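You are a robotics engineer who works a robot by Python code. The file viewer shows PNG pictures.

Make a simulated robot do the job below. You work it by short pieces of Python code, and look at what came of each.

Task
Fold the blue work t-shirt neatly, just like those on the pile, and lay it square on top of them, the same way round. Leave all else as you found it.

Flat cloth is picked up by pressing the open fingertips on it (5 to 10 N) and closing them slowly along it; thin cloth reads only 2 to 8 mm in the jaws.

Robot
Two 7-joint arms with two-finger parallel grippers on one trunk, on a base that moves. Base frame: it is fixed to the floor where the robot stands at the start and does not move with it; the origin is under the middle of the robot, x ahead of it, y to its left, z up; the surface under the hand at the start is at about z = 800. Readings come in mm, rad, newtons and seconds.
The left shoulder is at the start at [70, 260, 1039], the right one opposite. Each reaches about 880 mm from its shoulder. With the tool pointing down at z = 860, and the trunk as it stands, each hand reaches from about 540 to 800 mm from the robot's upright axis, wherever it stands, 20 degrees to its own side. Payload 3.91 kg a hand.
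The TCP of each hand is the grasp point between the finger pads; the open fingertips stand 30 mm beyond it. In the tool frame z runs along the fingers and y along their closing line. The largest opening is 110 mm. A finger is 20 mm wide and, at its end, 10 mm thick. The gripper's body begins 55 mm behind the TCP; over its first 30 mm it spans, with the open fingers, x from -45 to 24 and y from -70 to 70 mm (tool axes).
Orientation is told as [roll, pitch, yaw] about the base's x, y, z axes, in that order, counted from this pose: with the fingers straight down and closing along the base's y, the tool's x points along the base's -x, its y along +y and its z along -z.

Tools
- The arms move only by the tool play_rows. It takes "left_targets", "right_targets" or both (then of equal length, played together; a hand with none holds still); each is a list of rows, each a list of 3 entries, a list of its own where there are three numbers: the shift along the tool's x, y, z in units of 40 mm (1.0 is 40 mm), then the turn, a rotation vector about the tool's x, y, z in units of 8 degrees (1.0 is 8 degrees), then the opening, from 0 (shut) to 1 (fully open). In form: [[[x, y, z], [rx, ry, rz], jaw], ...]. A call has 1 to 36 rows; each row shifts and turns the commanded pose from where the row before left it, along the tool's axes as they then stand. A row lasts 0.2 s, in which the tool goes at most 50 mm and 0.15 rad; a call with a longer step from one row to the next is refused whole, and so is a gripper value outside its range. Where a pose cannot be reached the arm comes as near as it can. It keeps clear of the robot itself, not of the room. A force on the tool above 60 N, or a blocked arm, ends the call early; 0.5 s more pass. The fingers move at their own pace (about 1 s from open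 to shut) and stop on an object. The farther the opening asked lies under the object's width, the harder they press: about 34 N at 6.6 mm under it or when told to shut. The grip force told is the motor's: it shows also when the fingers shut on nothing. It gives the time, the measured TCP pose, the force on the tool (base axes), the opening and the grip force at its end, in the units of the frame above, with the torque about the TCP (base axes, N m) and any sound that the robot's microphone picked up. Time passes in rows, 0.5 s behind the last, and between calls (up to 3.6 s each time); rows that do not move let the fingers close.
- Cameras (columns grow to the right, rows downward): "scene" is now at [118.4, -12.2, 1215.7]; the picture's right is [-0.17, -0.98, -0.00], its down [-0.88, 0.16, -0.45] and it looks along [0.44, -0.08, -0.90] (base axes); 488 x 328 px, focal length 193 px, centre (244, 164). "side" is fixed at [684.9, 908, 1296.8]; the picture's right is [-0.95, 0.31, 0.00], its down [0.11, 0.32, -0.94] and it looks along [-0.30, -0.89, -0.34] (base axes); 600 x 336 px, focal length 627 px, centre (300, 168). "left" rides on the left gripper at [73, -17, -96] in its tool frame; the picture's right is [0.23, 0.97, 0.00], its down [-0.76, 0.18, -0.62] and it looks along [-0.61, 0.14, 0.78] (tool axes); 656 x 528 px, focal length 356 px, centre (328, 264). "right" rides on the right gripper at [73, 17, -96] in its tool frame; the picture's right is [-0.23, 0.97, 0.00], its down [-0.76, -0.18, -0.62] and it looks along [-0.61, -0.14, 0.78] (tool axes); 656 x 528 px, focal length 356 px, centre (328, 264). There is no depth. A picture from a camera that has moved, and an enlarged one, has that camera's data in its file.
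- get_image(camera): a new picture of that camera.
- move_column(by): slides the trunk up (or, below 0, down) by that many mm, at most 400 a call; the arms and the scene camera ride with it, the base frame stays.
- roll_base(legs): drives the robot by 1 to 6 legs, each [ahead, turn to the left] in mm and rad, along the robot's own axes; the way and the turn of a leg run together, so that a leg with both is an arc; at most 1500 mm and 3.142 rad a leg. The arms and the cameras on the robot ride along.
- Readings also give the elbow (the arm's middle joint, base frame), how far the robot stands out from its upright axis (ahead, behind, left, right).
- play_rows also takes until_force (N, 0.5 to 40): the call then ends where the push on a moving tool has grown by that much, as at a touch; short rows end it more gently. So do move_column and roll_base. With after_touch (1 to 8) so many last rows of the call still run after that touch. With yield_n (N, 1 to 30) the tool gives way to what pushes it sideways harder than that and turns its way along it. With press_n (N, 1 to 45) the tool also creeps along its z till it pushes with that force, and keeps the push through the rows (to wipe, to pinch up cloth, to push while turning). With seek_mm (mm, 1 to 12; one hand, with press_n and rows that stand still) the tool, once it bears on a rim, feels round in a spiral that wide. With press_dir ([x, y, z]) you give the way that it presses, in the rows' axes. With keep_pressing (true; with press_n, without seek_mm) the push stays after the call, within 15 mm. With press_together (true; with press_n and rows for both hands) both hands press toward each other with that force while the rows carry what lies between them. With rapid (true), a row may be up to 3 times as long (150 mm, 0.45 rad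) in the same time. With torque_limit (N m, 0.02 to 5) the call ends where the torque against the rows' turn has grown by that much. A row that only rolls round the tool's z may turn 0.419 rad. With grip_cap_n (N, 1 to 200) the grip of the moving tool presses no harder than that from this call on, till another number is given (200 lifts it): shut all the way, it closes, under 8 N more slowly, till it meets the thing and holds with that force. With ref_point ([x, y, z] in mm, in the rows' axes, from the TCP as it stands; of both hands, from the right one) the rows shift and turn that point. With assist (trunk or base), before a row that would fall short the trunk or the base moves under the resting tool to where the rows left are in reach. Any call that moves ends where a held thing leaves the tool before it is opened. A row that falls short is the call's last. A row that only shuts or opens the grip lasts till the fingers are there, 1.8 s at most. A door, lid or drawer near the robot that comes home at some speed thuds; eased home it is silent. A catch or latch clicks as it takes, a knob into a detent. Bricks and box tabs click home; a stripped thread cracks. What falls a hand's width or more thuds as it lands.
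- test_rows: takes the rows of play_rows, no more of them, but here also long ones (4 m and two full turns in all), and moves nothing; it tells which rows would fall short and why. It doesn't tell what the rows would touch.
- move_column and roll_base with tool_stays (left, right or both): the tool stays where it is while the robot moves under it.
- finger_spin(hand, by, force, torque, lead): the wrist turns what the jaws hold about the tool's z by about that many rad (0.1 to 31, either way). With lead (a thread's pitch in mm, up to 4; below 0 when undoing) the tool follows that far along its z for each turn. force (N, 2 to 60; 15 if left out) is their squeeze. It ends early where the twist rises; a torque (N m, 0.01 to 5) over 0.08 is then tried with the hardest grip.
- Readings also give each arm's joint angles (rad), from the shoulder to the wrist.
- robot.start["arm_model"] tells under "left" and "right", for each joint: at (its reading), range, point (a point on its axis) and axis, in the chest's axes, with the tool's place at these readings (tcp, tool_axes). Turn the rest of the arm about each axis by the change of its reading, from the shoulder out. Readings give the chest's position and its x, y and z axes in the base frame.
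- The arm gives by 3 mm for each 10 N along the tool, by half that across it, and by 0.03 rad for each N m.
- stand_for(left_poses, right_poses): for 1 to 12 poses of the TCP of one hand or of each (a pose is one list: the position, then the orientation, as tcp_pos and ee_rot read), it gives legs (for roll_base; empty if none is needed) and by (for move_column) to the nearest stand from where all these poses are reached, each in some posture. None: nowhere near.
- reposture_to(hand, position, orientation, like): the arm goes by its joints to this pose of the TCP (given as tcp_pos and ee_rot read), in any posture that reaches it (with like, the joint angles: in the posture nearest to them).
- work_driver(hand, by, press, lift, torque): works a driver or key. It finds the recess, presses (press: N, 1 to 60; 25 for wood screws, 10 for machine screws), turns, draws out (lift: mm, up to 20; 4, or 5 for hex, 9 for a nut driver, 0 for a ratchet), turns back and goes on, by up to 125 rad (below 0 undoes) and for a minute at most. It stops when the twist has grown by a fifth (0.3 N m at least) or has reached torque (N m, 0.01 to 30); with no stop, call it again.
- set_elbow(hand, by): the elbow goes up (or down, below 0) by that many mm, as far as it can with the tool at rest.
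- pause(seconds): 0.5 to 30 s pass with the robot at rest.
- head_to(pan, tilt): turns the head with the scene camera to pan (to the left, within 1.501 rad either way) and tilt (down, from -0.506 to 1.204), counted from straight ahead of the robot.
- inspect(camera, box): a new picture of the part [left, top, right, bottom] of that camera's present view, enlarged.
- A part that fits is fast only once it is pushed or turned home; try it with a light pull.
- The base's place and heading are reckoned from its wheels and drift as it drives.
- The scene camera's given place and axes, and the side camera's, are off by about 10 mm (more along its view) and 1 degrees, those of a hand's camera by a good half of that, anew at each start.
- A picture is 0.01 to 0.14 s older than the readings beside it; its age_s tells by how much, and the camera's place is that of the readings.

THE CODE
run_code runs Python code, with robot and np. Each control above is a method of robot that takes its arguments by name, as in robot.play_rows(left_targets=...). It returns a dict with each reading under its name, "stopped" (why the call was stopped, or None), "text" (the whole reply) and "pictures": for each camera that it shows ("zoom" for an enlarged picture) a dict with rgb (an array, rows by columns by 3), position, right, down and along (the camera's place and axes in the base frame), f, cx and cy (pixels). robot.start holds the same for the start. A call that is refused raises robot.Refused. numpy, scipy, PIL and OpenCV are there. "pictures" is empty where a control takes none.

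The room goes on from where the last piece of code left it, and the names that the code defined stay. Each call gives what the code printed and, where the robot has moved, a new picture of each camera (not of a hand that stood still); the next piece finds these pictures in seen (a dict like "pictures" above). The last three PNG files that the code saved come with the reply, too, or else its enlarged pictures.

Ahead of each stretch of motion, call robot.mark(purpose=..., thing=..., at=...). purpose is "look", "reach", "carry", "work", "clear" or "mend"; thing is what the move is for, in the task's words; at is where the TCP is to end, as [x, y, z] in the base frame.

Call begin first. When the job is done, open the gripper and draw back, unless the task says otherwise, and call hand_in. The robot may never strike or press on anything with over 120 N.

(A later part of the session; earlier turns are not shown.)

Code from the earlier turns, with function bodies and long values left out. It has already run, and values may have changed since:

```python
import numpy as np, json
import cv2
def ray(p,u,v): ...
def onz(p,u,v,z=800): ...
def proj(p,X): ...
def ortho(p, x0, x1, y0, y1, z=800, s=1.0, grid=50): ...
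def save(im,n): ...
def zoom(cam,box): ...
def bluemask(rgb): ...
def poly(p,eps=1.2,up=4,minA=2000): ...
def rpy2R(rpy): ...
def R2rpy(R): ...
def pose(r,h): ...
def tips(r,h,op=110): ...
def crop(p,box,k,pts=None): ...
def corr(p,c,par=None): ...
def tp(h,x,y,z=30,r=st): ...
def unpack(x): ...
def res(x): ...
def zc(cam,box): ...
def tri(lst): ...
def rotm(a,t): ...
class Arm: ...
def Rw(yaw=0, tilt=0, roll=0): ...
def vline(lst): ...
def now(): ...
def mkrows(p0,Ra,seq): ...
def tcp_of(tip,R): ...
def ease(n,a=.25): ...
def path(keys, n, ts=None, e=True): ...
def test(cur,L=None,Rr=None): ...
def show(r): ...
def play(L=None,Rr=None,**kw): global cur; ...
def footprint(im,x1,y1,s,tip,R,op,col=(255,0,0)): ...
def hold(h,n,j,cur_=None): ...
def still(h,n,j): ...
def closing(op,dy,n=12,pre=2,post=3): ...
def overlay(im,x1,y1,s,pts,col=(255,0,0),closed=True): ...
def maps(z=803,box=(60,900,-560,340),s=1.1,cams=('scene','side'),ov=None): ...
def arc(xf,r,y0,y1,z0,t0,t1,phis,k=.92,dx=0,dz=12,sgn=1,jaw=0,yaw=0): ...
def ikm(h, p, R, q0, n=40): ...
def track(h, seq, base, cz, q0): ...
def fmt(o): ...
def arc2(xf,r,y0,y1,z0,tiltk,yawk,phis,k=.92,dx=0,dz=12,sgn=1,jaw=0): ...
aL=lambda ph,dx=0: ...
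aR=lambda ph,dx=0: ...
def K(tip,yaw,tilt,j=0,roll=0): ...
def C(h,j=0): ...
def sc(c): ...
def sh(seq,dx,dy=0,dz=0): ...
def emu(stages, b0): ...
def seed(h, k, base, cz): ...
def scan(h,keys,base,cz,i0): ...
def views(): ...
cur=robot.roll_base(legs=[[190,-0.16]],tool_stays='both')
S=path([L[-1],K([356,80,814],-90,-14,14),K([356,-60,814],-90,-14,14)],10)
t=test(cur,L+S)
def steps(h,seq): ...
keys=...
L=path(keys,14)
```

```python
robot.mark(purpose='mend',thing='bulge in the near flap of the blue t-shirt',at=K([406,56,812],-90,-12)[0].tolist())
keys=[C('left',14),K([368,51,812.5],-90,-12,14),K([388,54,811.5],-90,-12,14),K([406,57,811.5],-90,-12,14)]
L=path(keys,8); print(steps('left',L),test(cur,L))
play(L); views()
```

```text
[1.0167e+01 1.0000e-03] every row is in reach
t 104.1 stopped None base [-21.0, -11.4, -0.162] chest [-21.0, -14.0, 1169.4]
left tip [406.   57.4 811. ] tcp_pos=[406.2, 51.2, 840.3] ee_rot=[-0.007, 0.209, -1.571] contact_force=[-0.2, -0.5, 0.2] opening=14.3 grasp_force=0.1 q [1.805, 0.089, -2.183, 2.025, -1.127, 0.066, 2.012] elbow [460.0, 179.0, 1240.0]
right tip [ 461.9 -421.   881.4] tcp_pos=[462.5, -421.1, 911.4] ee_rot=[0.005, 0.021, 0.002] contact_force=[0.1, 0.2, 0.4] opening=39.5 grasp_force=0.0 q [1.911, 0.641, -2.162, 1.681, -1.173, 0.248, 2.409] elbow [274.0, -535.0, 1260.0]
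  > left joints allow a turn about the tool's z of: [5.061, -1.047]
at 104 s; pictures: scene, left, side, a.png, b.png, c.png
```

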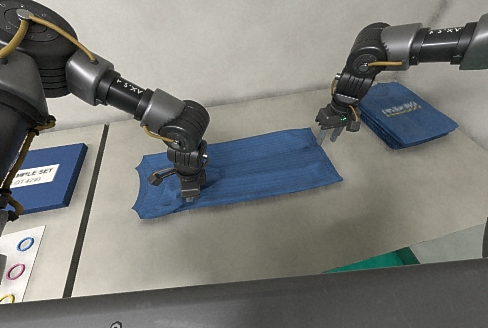

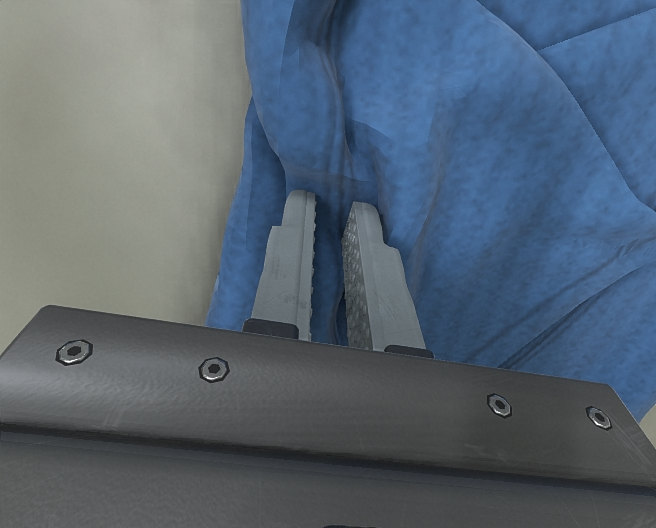

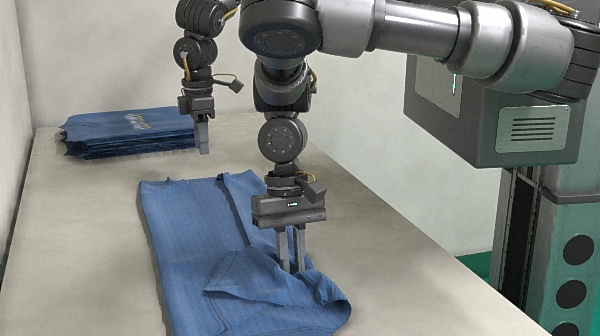

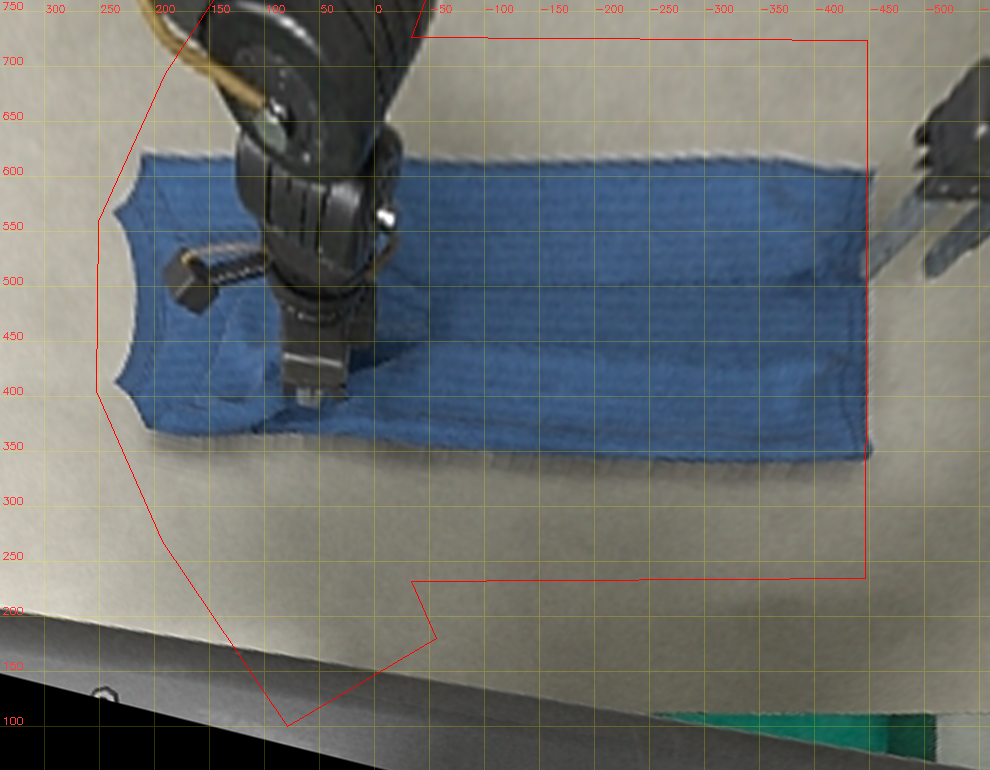

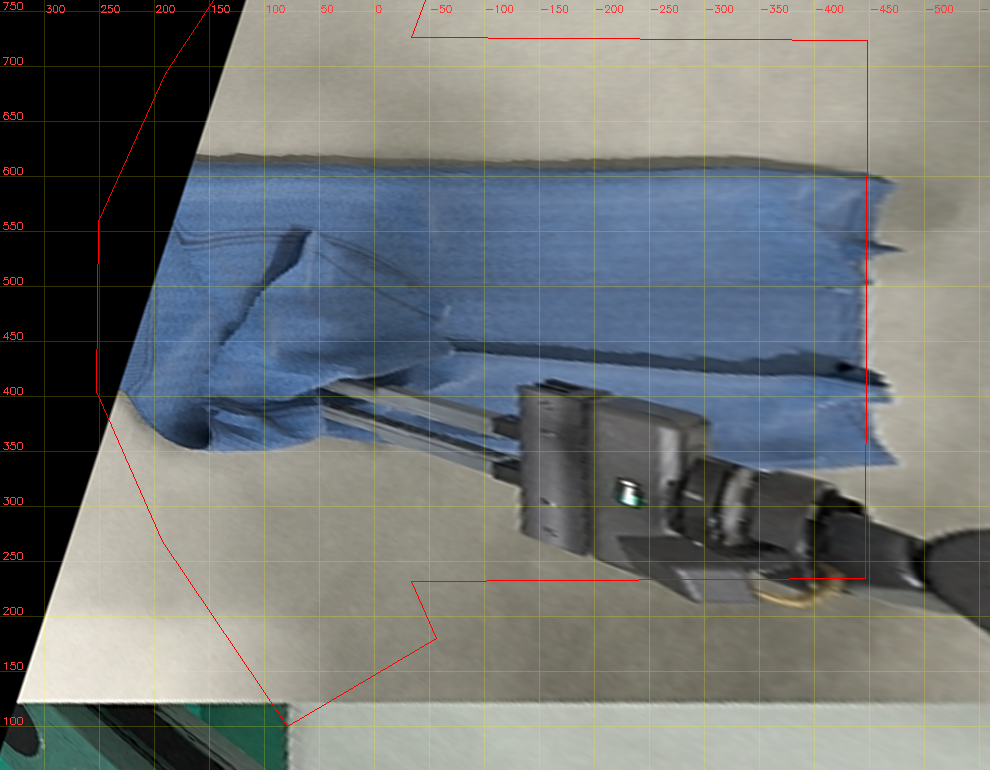

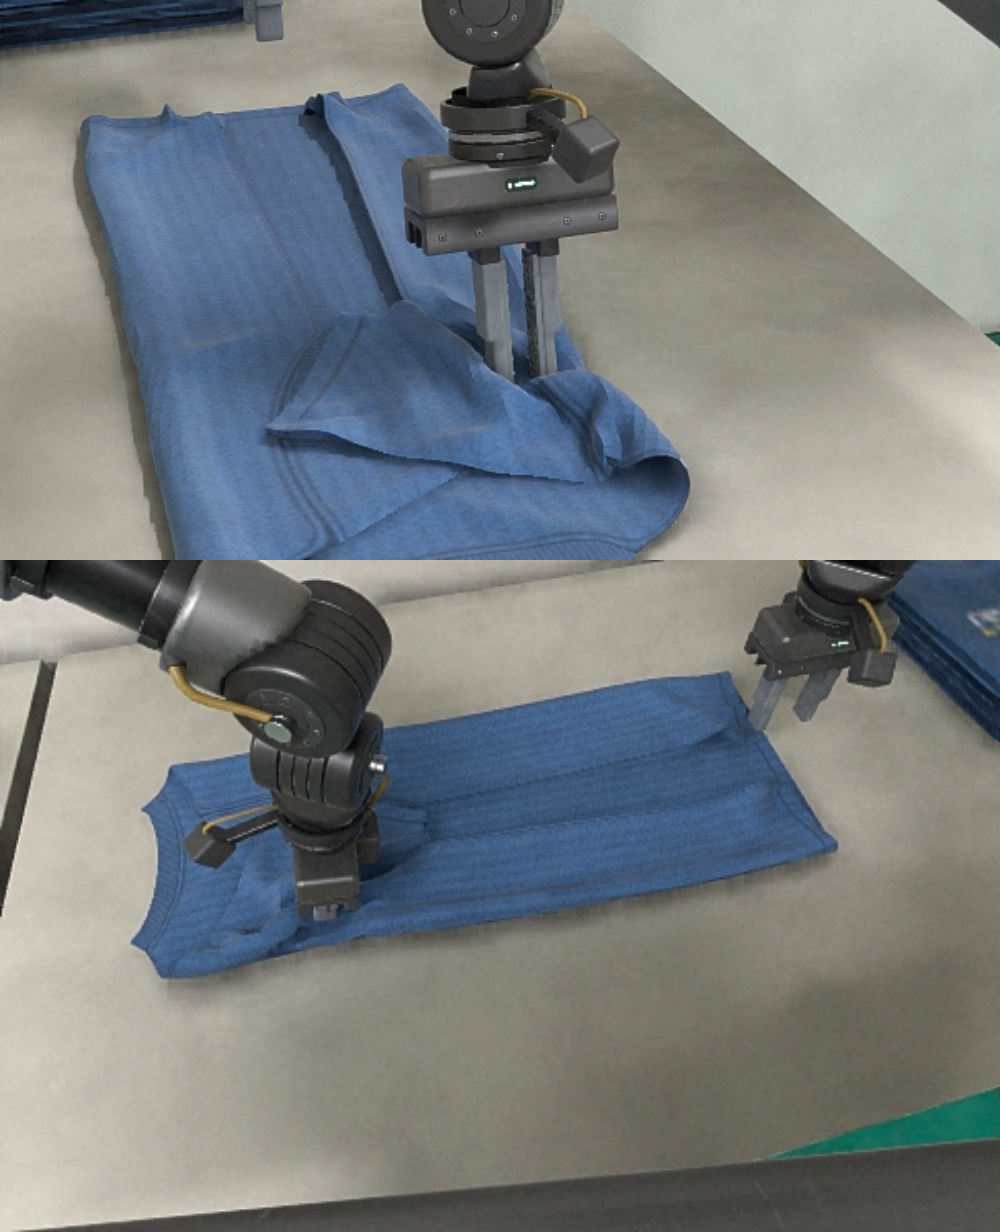

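```python
keys=[C('left',14),K([405,58,845],-88,-10,20),K([450,64,885],-62,0,36),K([535,72,880],-25,10,50)]
L=path(keys,14,ts=[0,.2,.55,1]); print(steps('left',L),test(cur,L))
play(L); views()
```

```text
[18.186  0.129] every row is in reach
t 107.3 stopped None base [-21.0, -11.4, -0.162] chest [-20.9, -13.9, 1169.7]
left tip [535.   71.4 880.7] tcp_pos=[530.2, 73.5, 910.2] ee_rot=[0.005, -0.176, -0.435] contact_force=[-0.3, -0.2, -0.1] opening=49.1 grasp_force=0.1 q [1.89, 0.421, -2.079, 1.909, -1.063, -0.009, 2.752] elbow [450.0, 304.0, 1268.0]
right tip [ 462.  -420.9  881.4] tcp_pos=[462.6, -421.0, 911.4] ee_rot=[0.005, 0.021, 0.002] contact_force=[-0.2, 0.7, 0.5] opening=39.5 grasp_force=0.0 q [1.911, 0.641, -2.162, 1.681, -1.173, 0.248, 2.409] elbow [274.0, -535.0, 1260.0]
  > left joints allow a turn about the tool's z of: [5.76, -0.175]
at 107 s; pictures: scene, left, side, a.png, b.png, c.png
```

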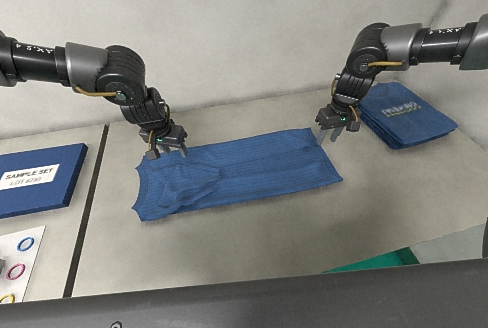

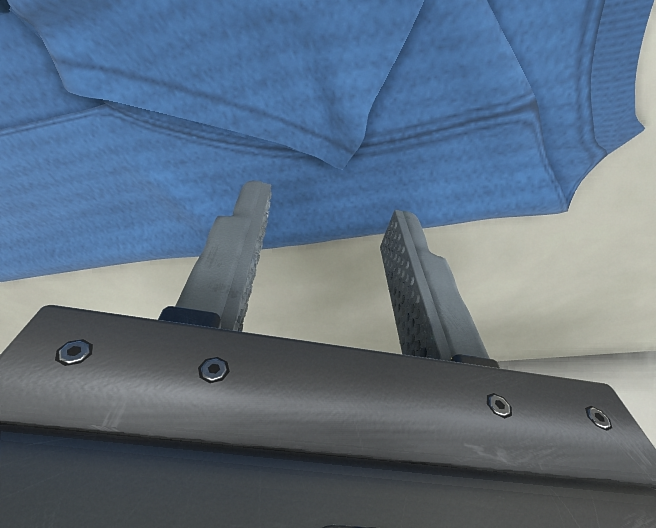

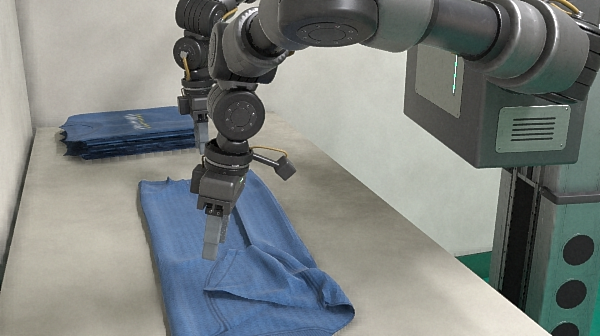

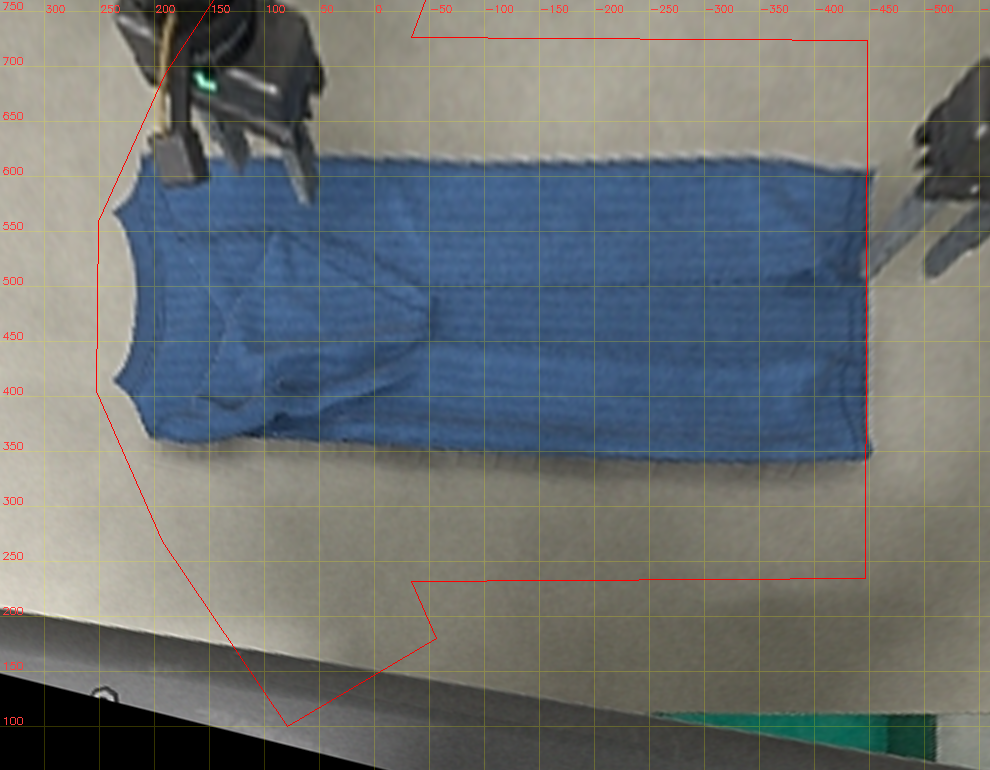

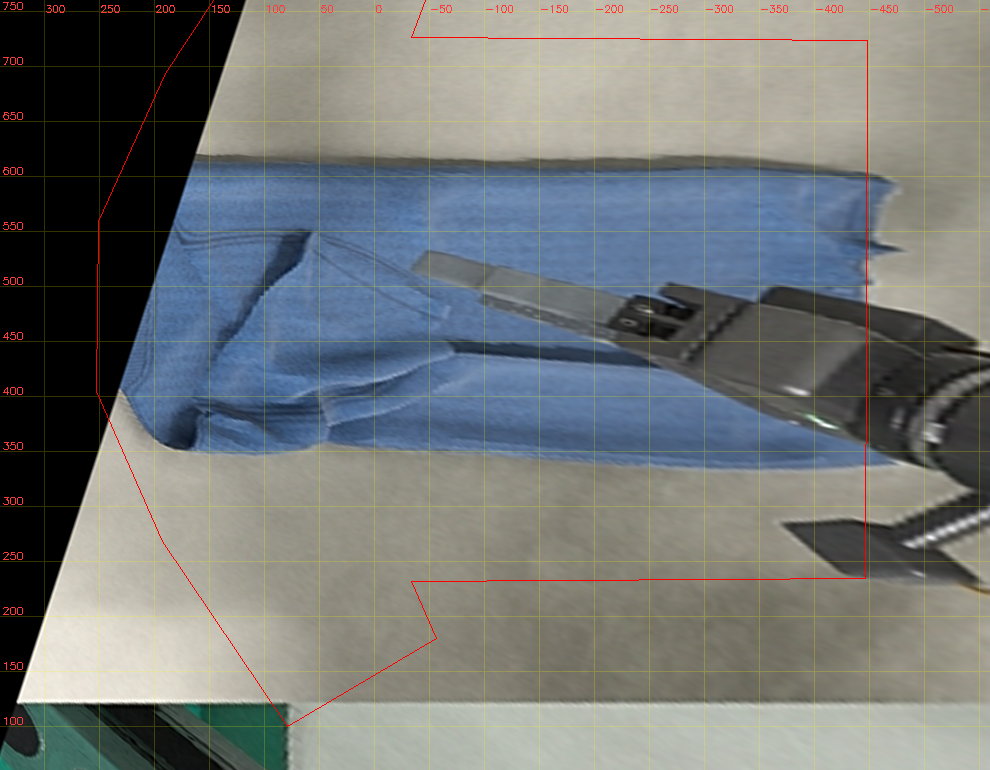

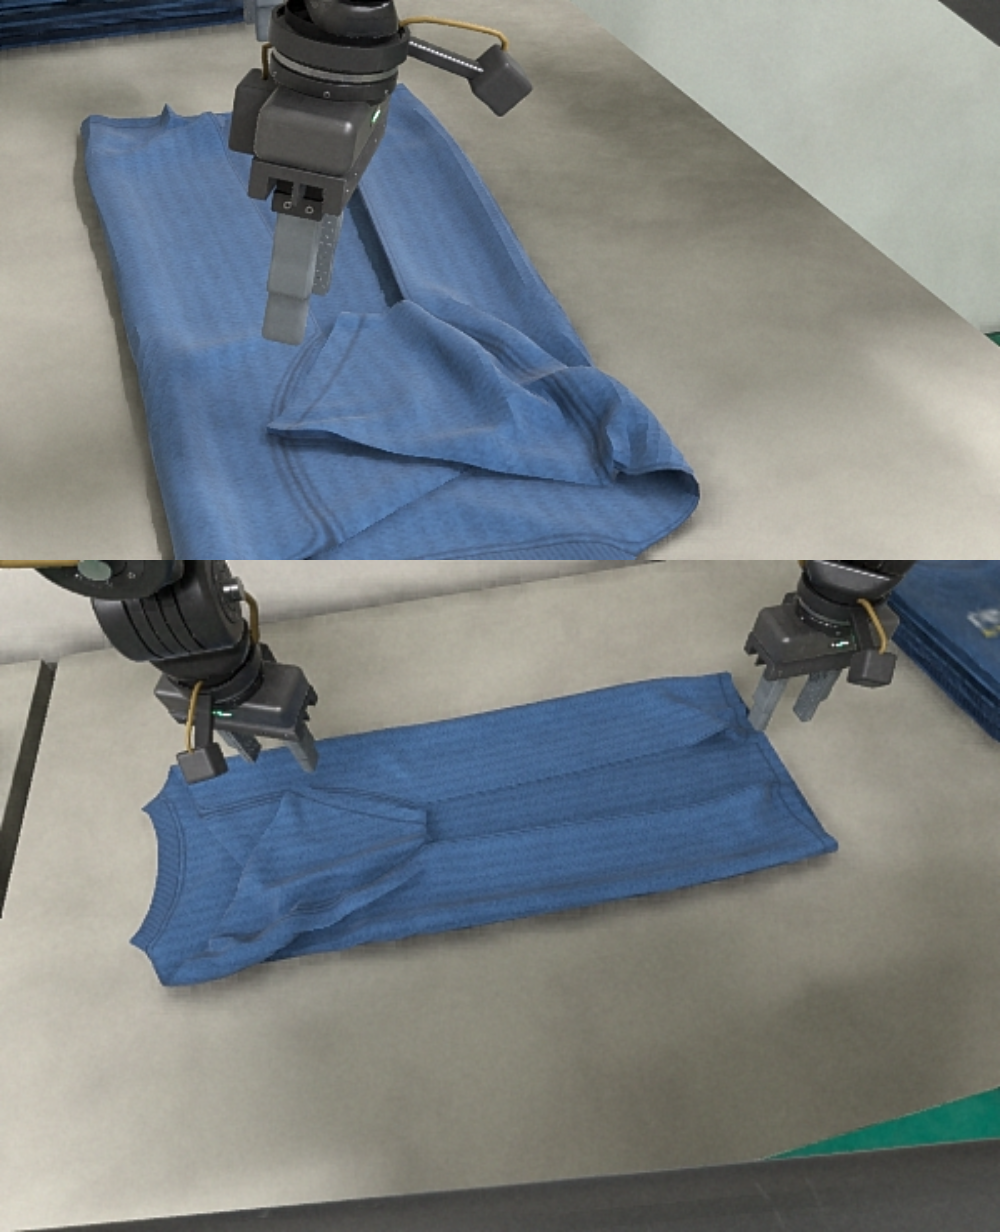

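```python
ZA=zc('side',[190,250,280,320]); ZB=zc('left',[230,40,450,215]); ZE=zc('scene',[160,140,232,188])
save(np.vstack([cv2.resize(ZA['rgb'],(1200,672)),np.hstack([ZB['rgb'],np.pad(ZE['rgb'],((0,200),(0,56),(0,0)))])]),'a.png')
save(ortho(sc('left'),440,640,-60,200,z=818,s=3.5,grid=20),'b.png')
for n,X in (('tipL',(9,24.5)),('tipL2',(-9,24.5)),('o',(0,34))):
    p,R=pose(cur,'left'); print(n,proj(ZA,p+R@np.array([X[0],X[1],30]))*2)
```

```text
tipL [410.67347048  85.19429374]
tipL2 [294.74662933  59.75764322]
o [337.26413197 101.18221916]
at 107 s; pictures: a.png, b.png
```

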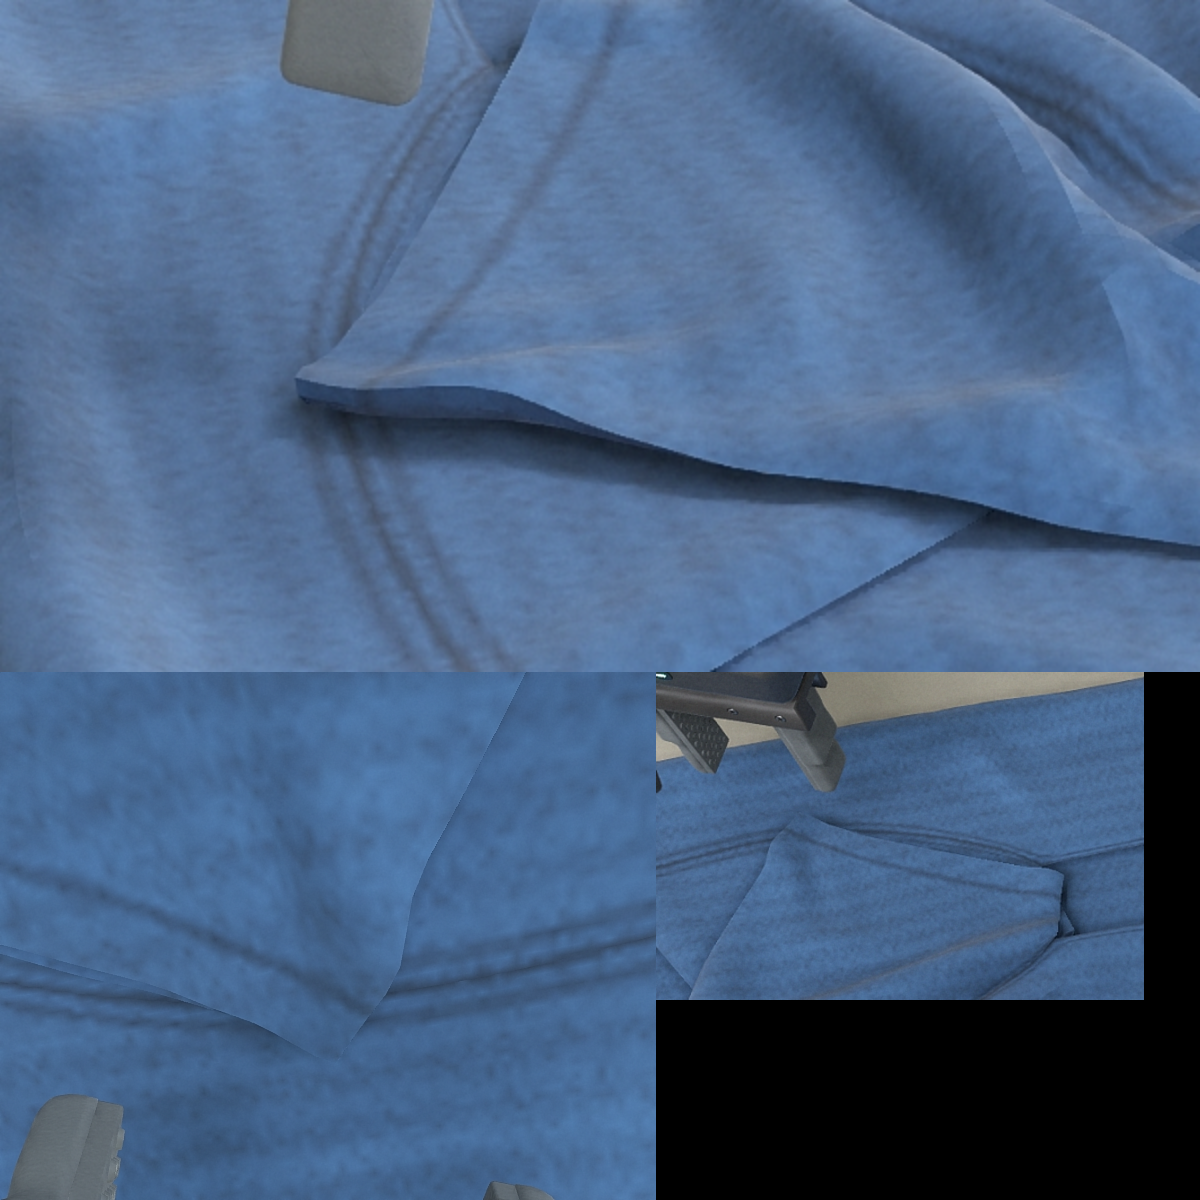

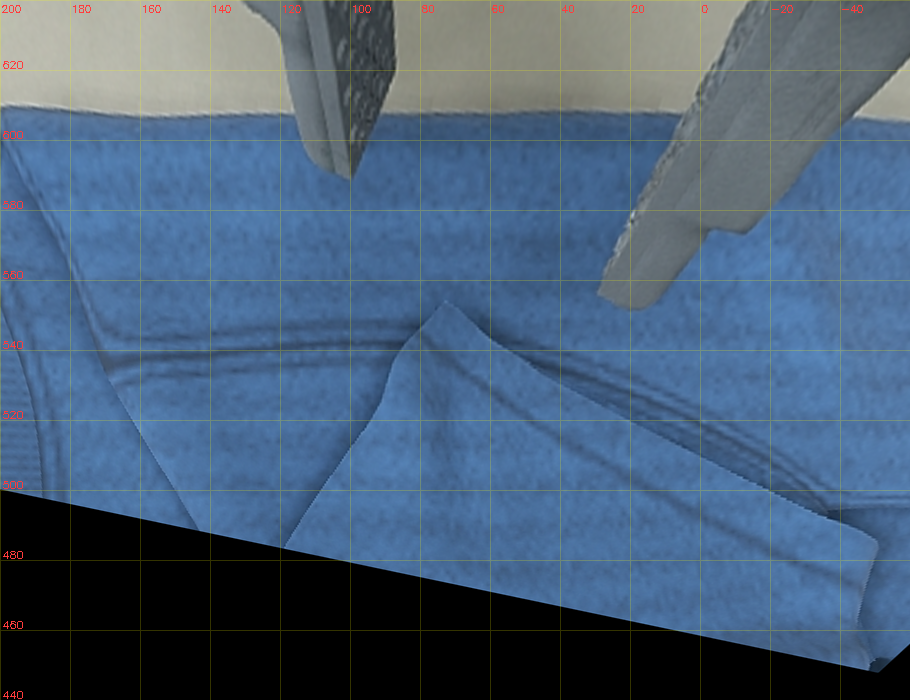

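```python
print('tip',tri([(ZA,296/2,378/2),(ZB,340,1060-672)]),tri([(ZA,296/2,378/2),(ZB,340,1060-672),(ZE,805-656,815-672)]))
print('edge',tri([(ZA,470/2,386/2),(ZB,412,902-672)]))
Lc=sc('left');Dn=sc('side')
print('far armpit',tri([(ZA,500/2,65/2),(Lc,104,100)]))
print('far shoulder seam',tri([(Lc,537,105),(Dn,221,335)]))
print('far sleeve x near sleeve',onz(ZA,990/2,512/2,810))
```

```text
tip (array([552.9,  73.8, 819.2]), [array([-0.2, -0.1]), array([ 0.1, -0.3])]) (array([552.8,  72.6, 818. ]), [array([-0.5,  1.2]), array([-6.7, -3.1]), array([-2.3, -1.1])])
edge (array([526.6,  90.2, 821. ]), [array([6.2, 2.9]), array([-3.5, 13.5])])
far armpit (array([495.2, -43.4, 807.9]), [array([-0.2, -0.2]), array([ 0. , -0.2])])
far shoulder seam (array([546.5, 176.9, 802.9]), [array([-1.8,  3.9]), array([1.3, 0.4])])
far sleeve x near sleeve [456.56116956 131.04167066 810.        ]
at 107 s; pictures: none, as the robot has not moved
```

```python
robot.mark(purpose='mend',thing='rumpled near sleeve of the blue t-shirt',at=K([534,68,812],-12,0)[0].tolist())
L=path([C('left',50),K([534,68,845],-15,3,56),K([534,67,811.5],-12,0,56)],7)
L+=[K([534,67+4*(i+1)/8,811.5],-12,0,56*(1-(i+1)/8)) for i in range(8)]+[K([534,71,811.5],-12,0,0)]*2
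UP=path([L[-1],K([480,74,895],-25,-3),K([400,76,990],-38,-5)],12)
t=test(cur,L+UP);print(t)
if t.startswith('every'): play(L)
save(cv2.resize(zoom('side',[170,230,370,336])['rgb'],(1200,672)),'a.png')
```

```text
every row is in reach
t 122.3 stopped None base [-21.0, -11.4, -0.162] chest [-20.9, -13.9, 1169.6]
left tip [533.8  71.1 811.2] tcp_pos=[533.7, 71.2, 841.2] ee_rot=[-0.002, -0.005, -0.208] contact_force=[-0.1, -0.6, 0.3] opening=5.5 grasp_force=3.7 q [1.726, 0.346, -2.087, 1.676, -1.093, 0.094, 2.843] elbow [465.0, 273.0, 1211.0]
right tip [ 462.  -421.   881.4] tcp_pos=[462.6, -421.1, 911.4] ee_rot=[0.005, 0.021, 0.002] contact_force=[0.0, 0.4, 0.4] opening=39.5 grasp_force=0.0 q [1.911, 0.641, -2.162, 1.681, -1.173, 0.248, 2.409] elbow [274.0, -535.0, 1260.0]
  > left joints allow a turn about the tool's z of: [5.934, -0.175]
at 122 s; pictures: scene, left, side, a.png
```

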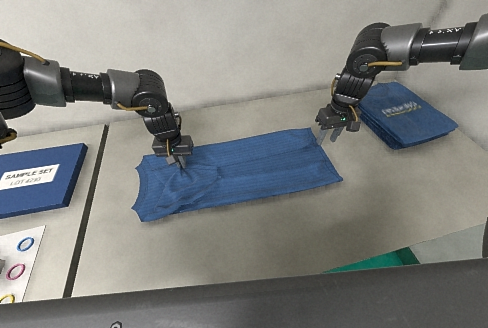

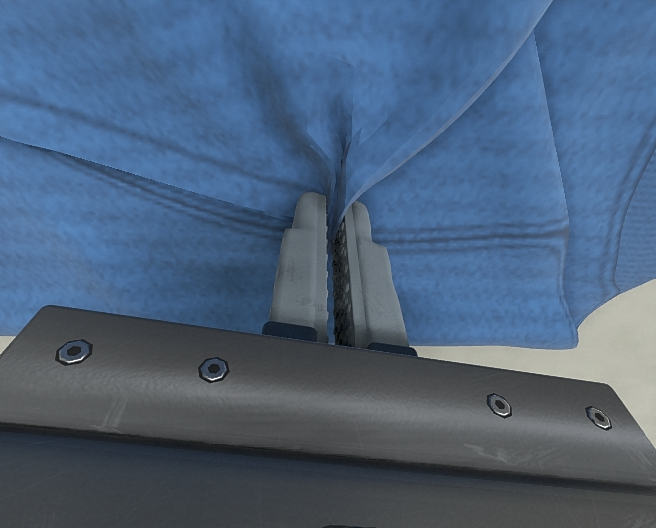

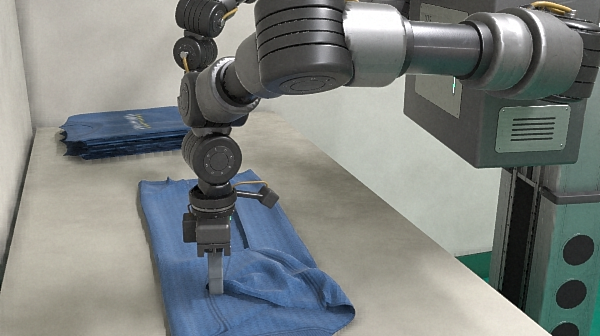

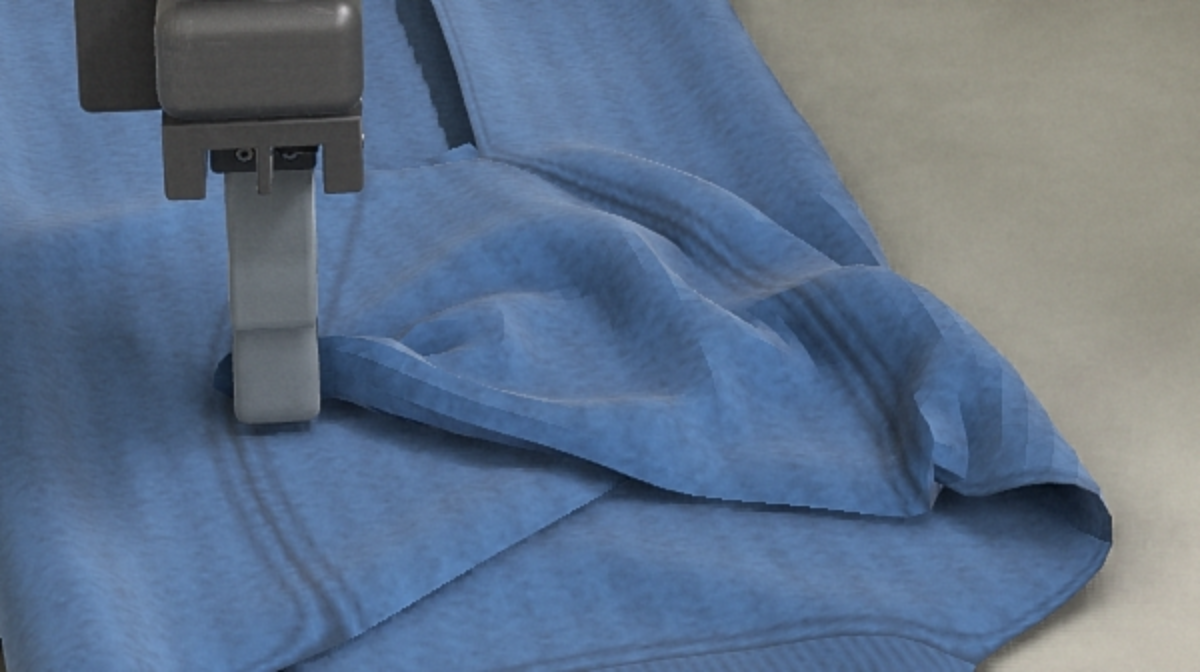

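```python
UP=[C('left')]*2+path([C('left'),K([495,74,895],-24,-3),K([415,76,985],-38,-5)],13)
t=test(cur,UP);print(t,steps('left',UP))
if t.startswith('every'): play(UP); views()
```

```text
every row is in reach [23.153  0.046]
t 125.8 stopped None base [-21.0, -11.4, -0.162] chest [-21.0, -13.9, 1170.5]
left tip [415.1  76.6 984.9] tcp_pos=[417.2, 75.1, 1014.8] ee_rot=[-0.004, 0.087, -0.668] contact_force=[0.3, -0.6, -0.3] opening=5.5 grasp_force=3.0 q [2.1, 0.393, -1.897, 2.149, -1.236, 0.429, 2.796] elbow [422.0, 296.0, 1344.0]
right tip [ 461.9 -420.9  881.4] tcp_pos=[462.5, -421.0, 911.4] ee_rot=[0.005, 0.021, 0.002] contact_force=[-0.1, 0.4, 0.4] opening=39.5 grasp_force=0.0 q [1.909, 0.641, -2.162, 1.681, -1.171, 0.246, 2.409] elbow [274.0, -535.0, 1260.0]
  > left joints allow a turn about the tool's z of: [5.76, -0.175]
at 126 s; pictures: scene, left, side, a.png, b.png, c.png
```

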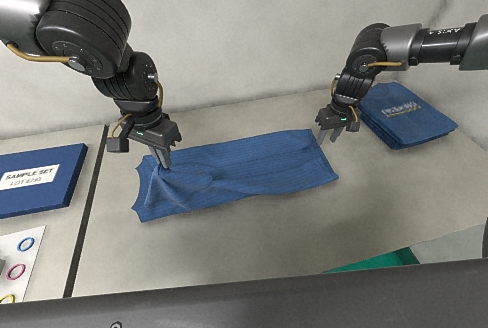

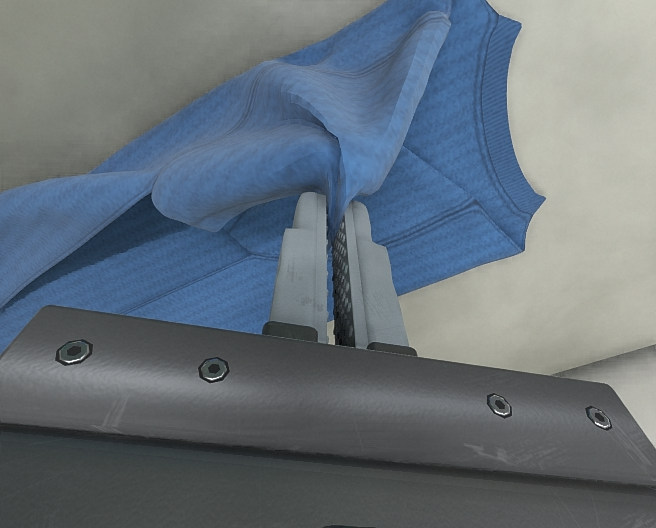

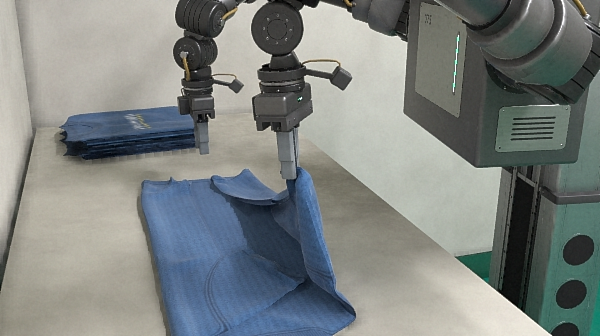

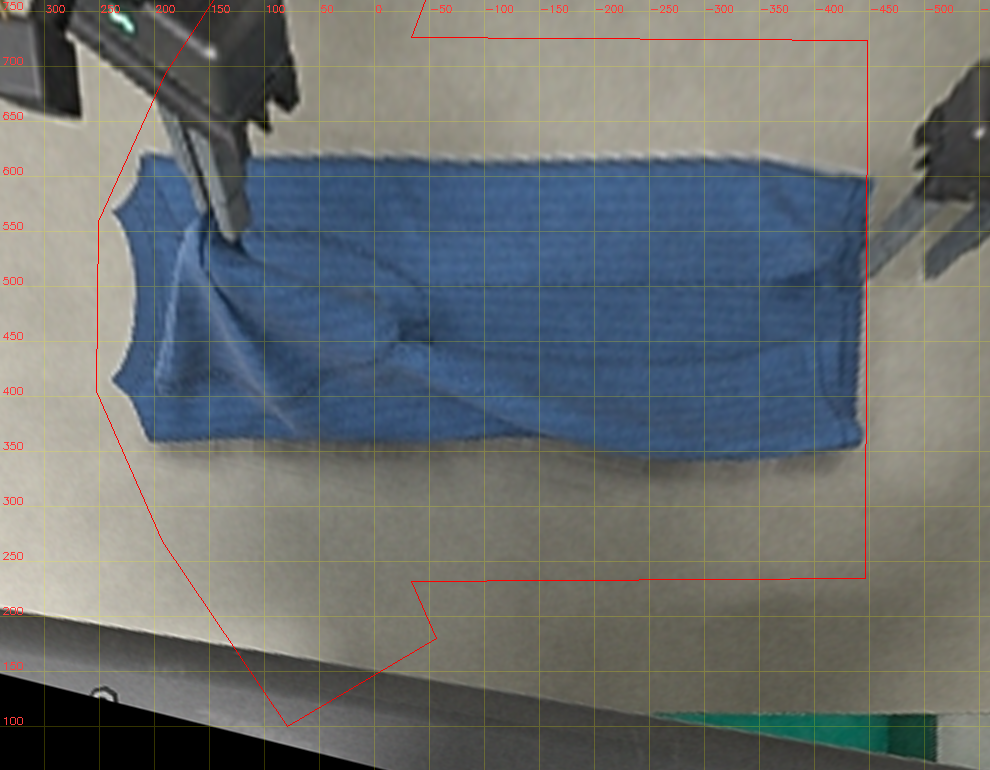

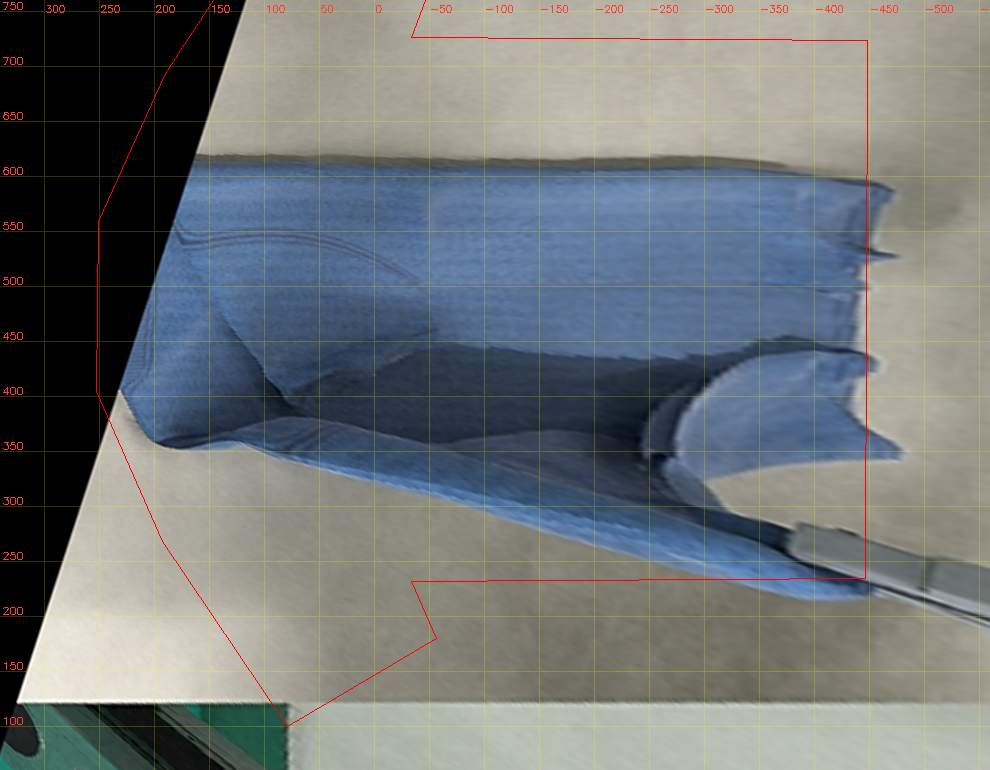

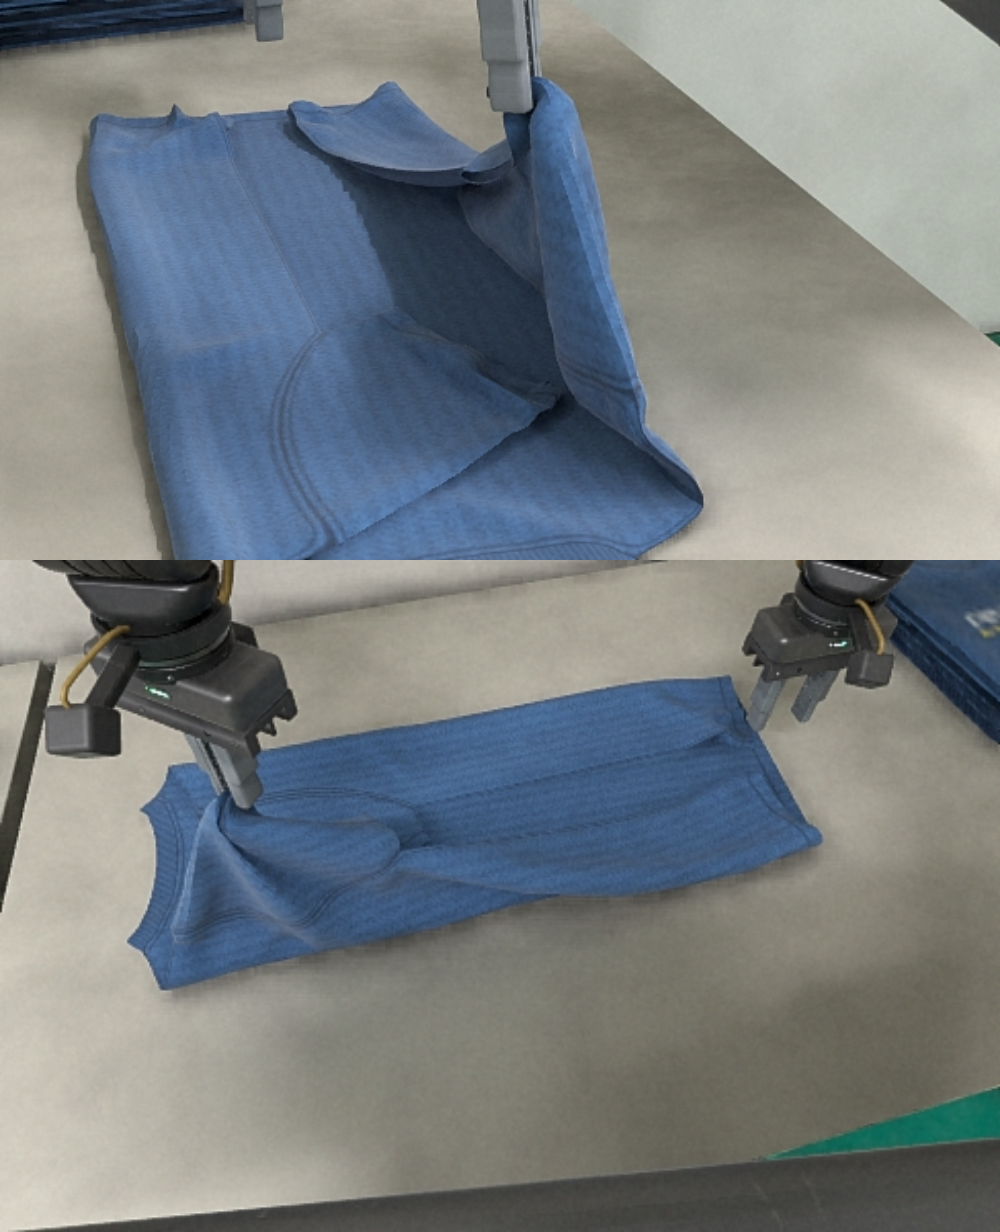

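```python
L=path([C('left'),K([450,72,947],-28,-8),K([488,70,900],-18,-14),K([522,70,860],-12,-20)],11)
t=test(cur,L);print(t,steps('left',L))
if t.startswith('every'): play(L); views()
```

```text
every row is in reach [21.599  0.067]
t 128.9 stopped None base [-21.0, -11.4, -0.162] chest [-20.9, -14.1, 1171.0]
left tip [521.7  70.3 860.2] tcp_pos=[531.7, 68.0, 888.4] ee_rot=[0.007, 0.351, -0.209] contact_force=[0.1, -0.3, 0.1] opening=3.9 grasp_force=34.5 q [1.782, 0.192, -2.155, 1.342, -1.274, 0.627, 2.602] elbow [465.0, 217.0, 1233.0]
right tip [ 462.1 -421.2  881.3] tcp_pos=[462.7, -421.3, 911.3] ee_rot=[0.005, 0.021, 0.002] contact_force=[0.1, 0.3, 0.3] opening=39.5 grasp_force=0.0 q [1.909, 0.641, -2.162, 1.681, -1.171, 0.246, 2.409] elbow [274.0, -535.0, 1260.0]
  > left joints allow a turn about the tool's z of: [5.76, -0.349]
at 129 s; pictures: scene, left, side, a.png, b.png, c.png
```

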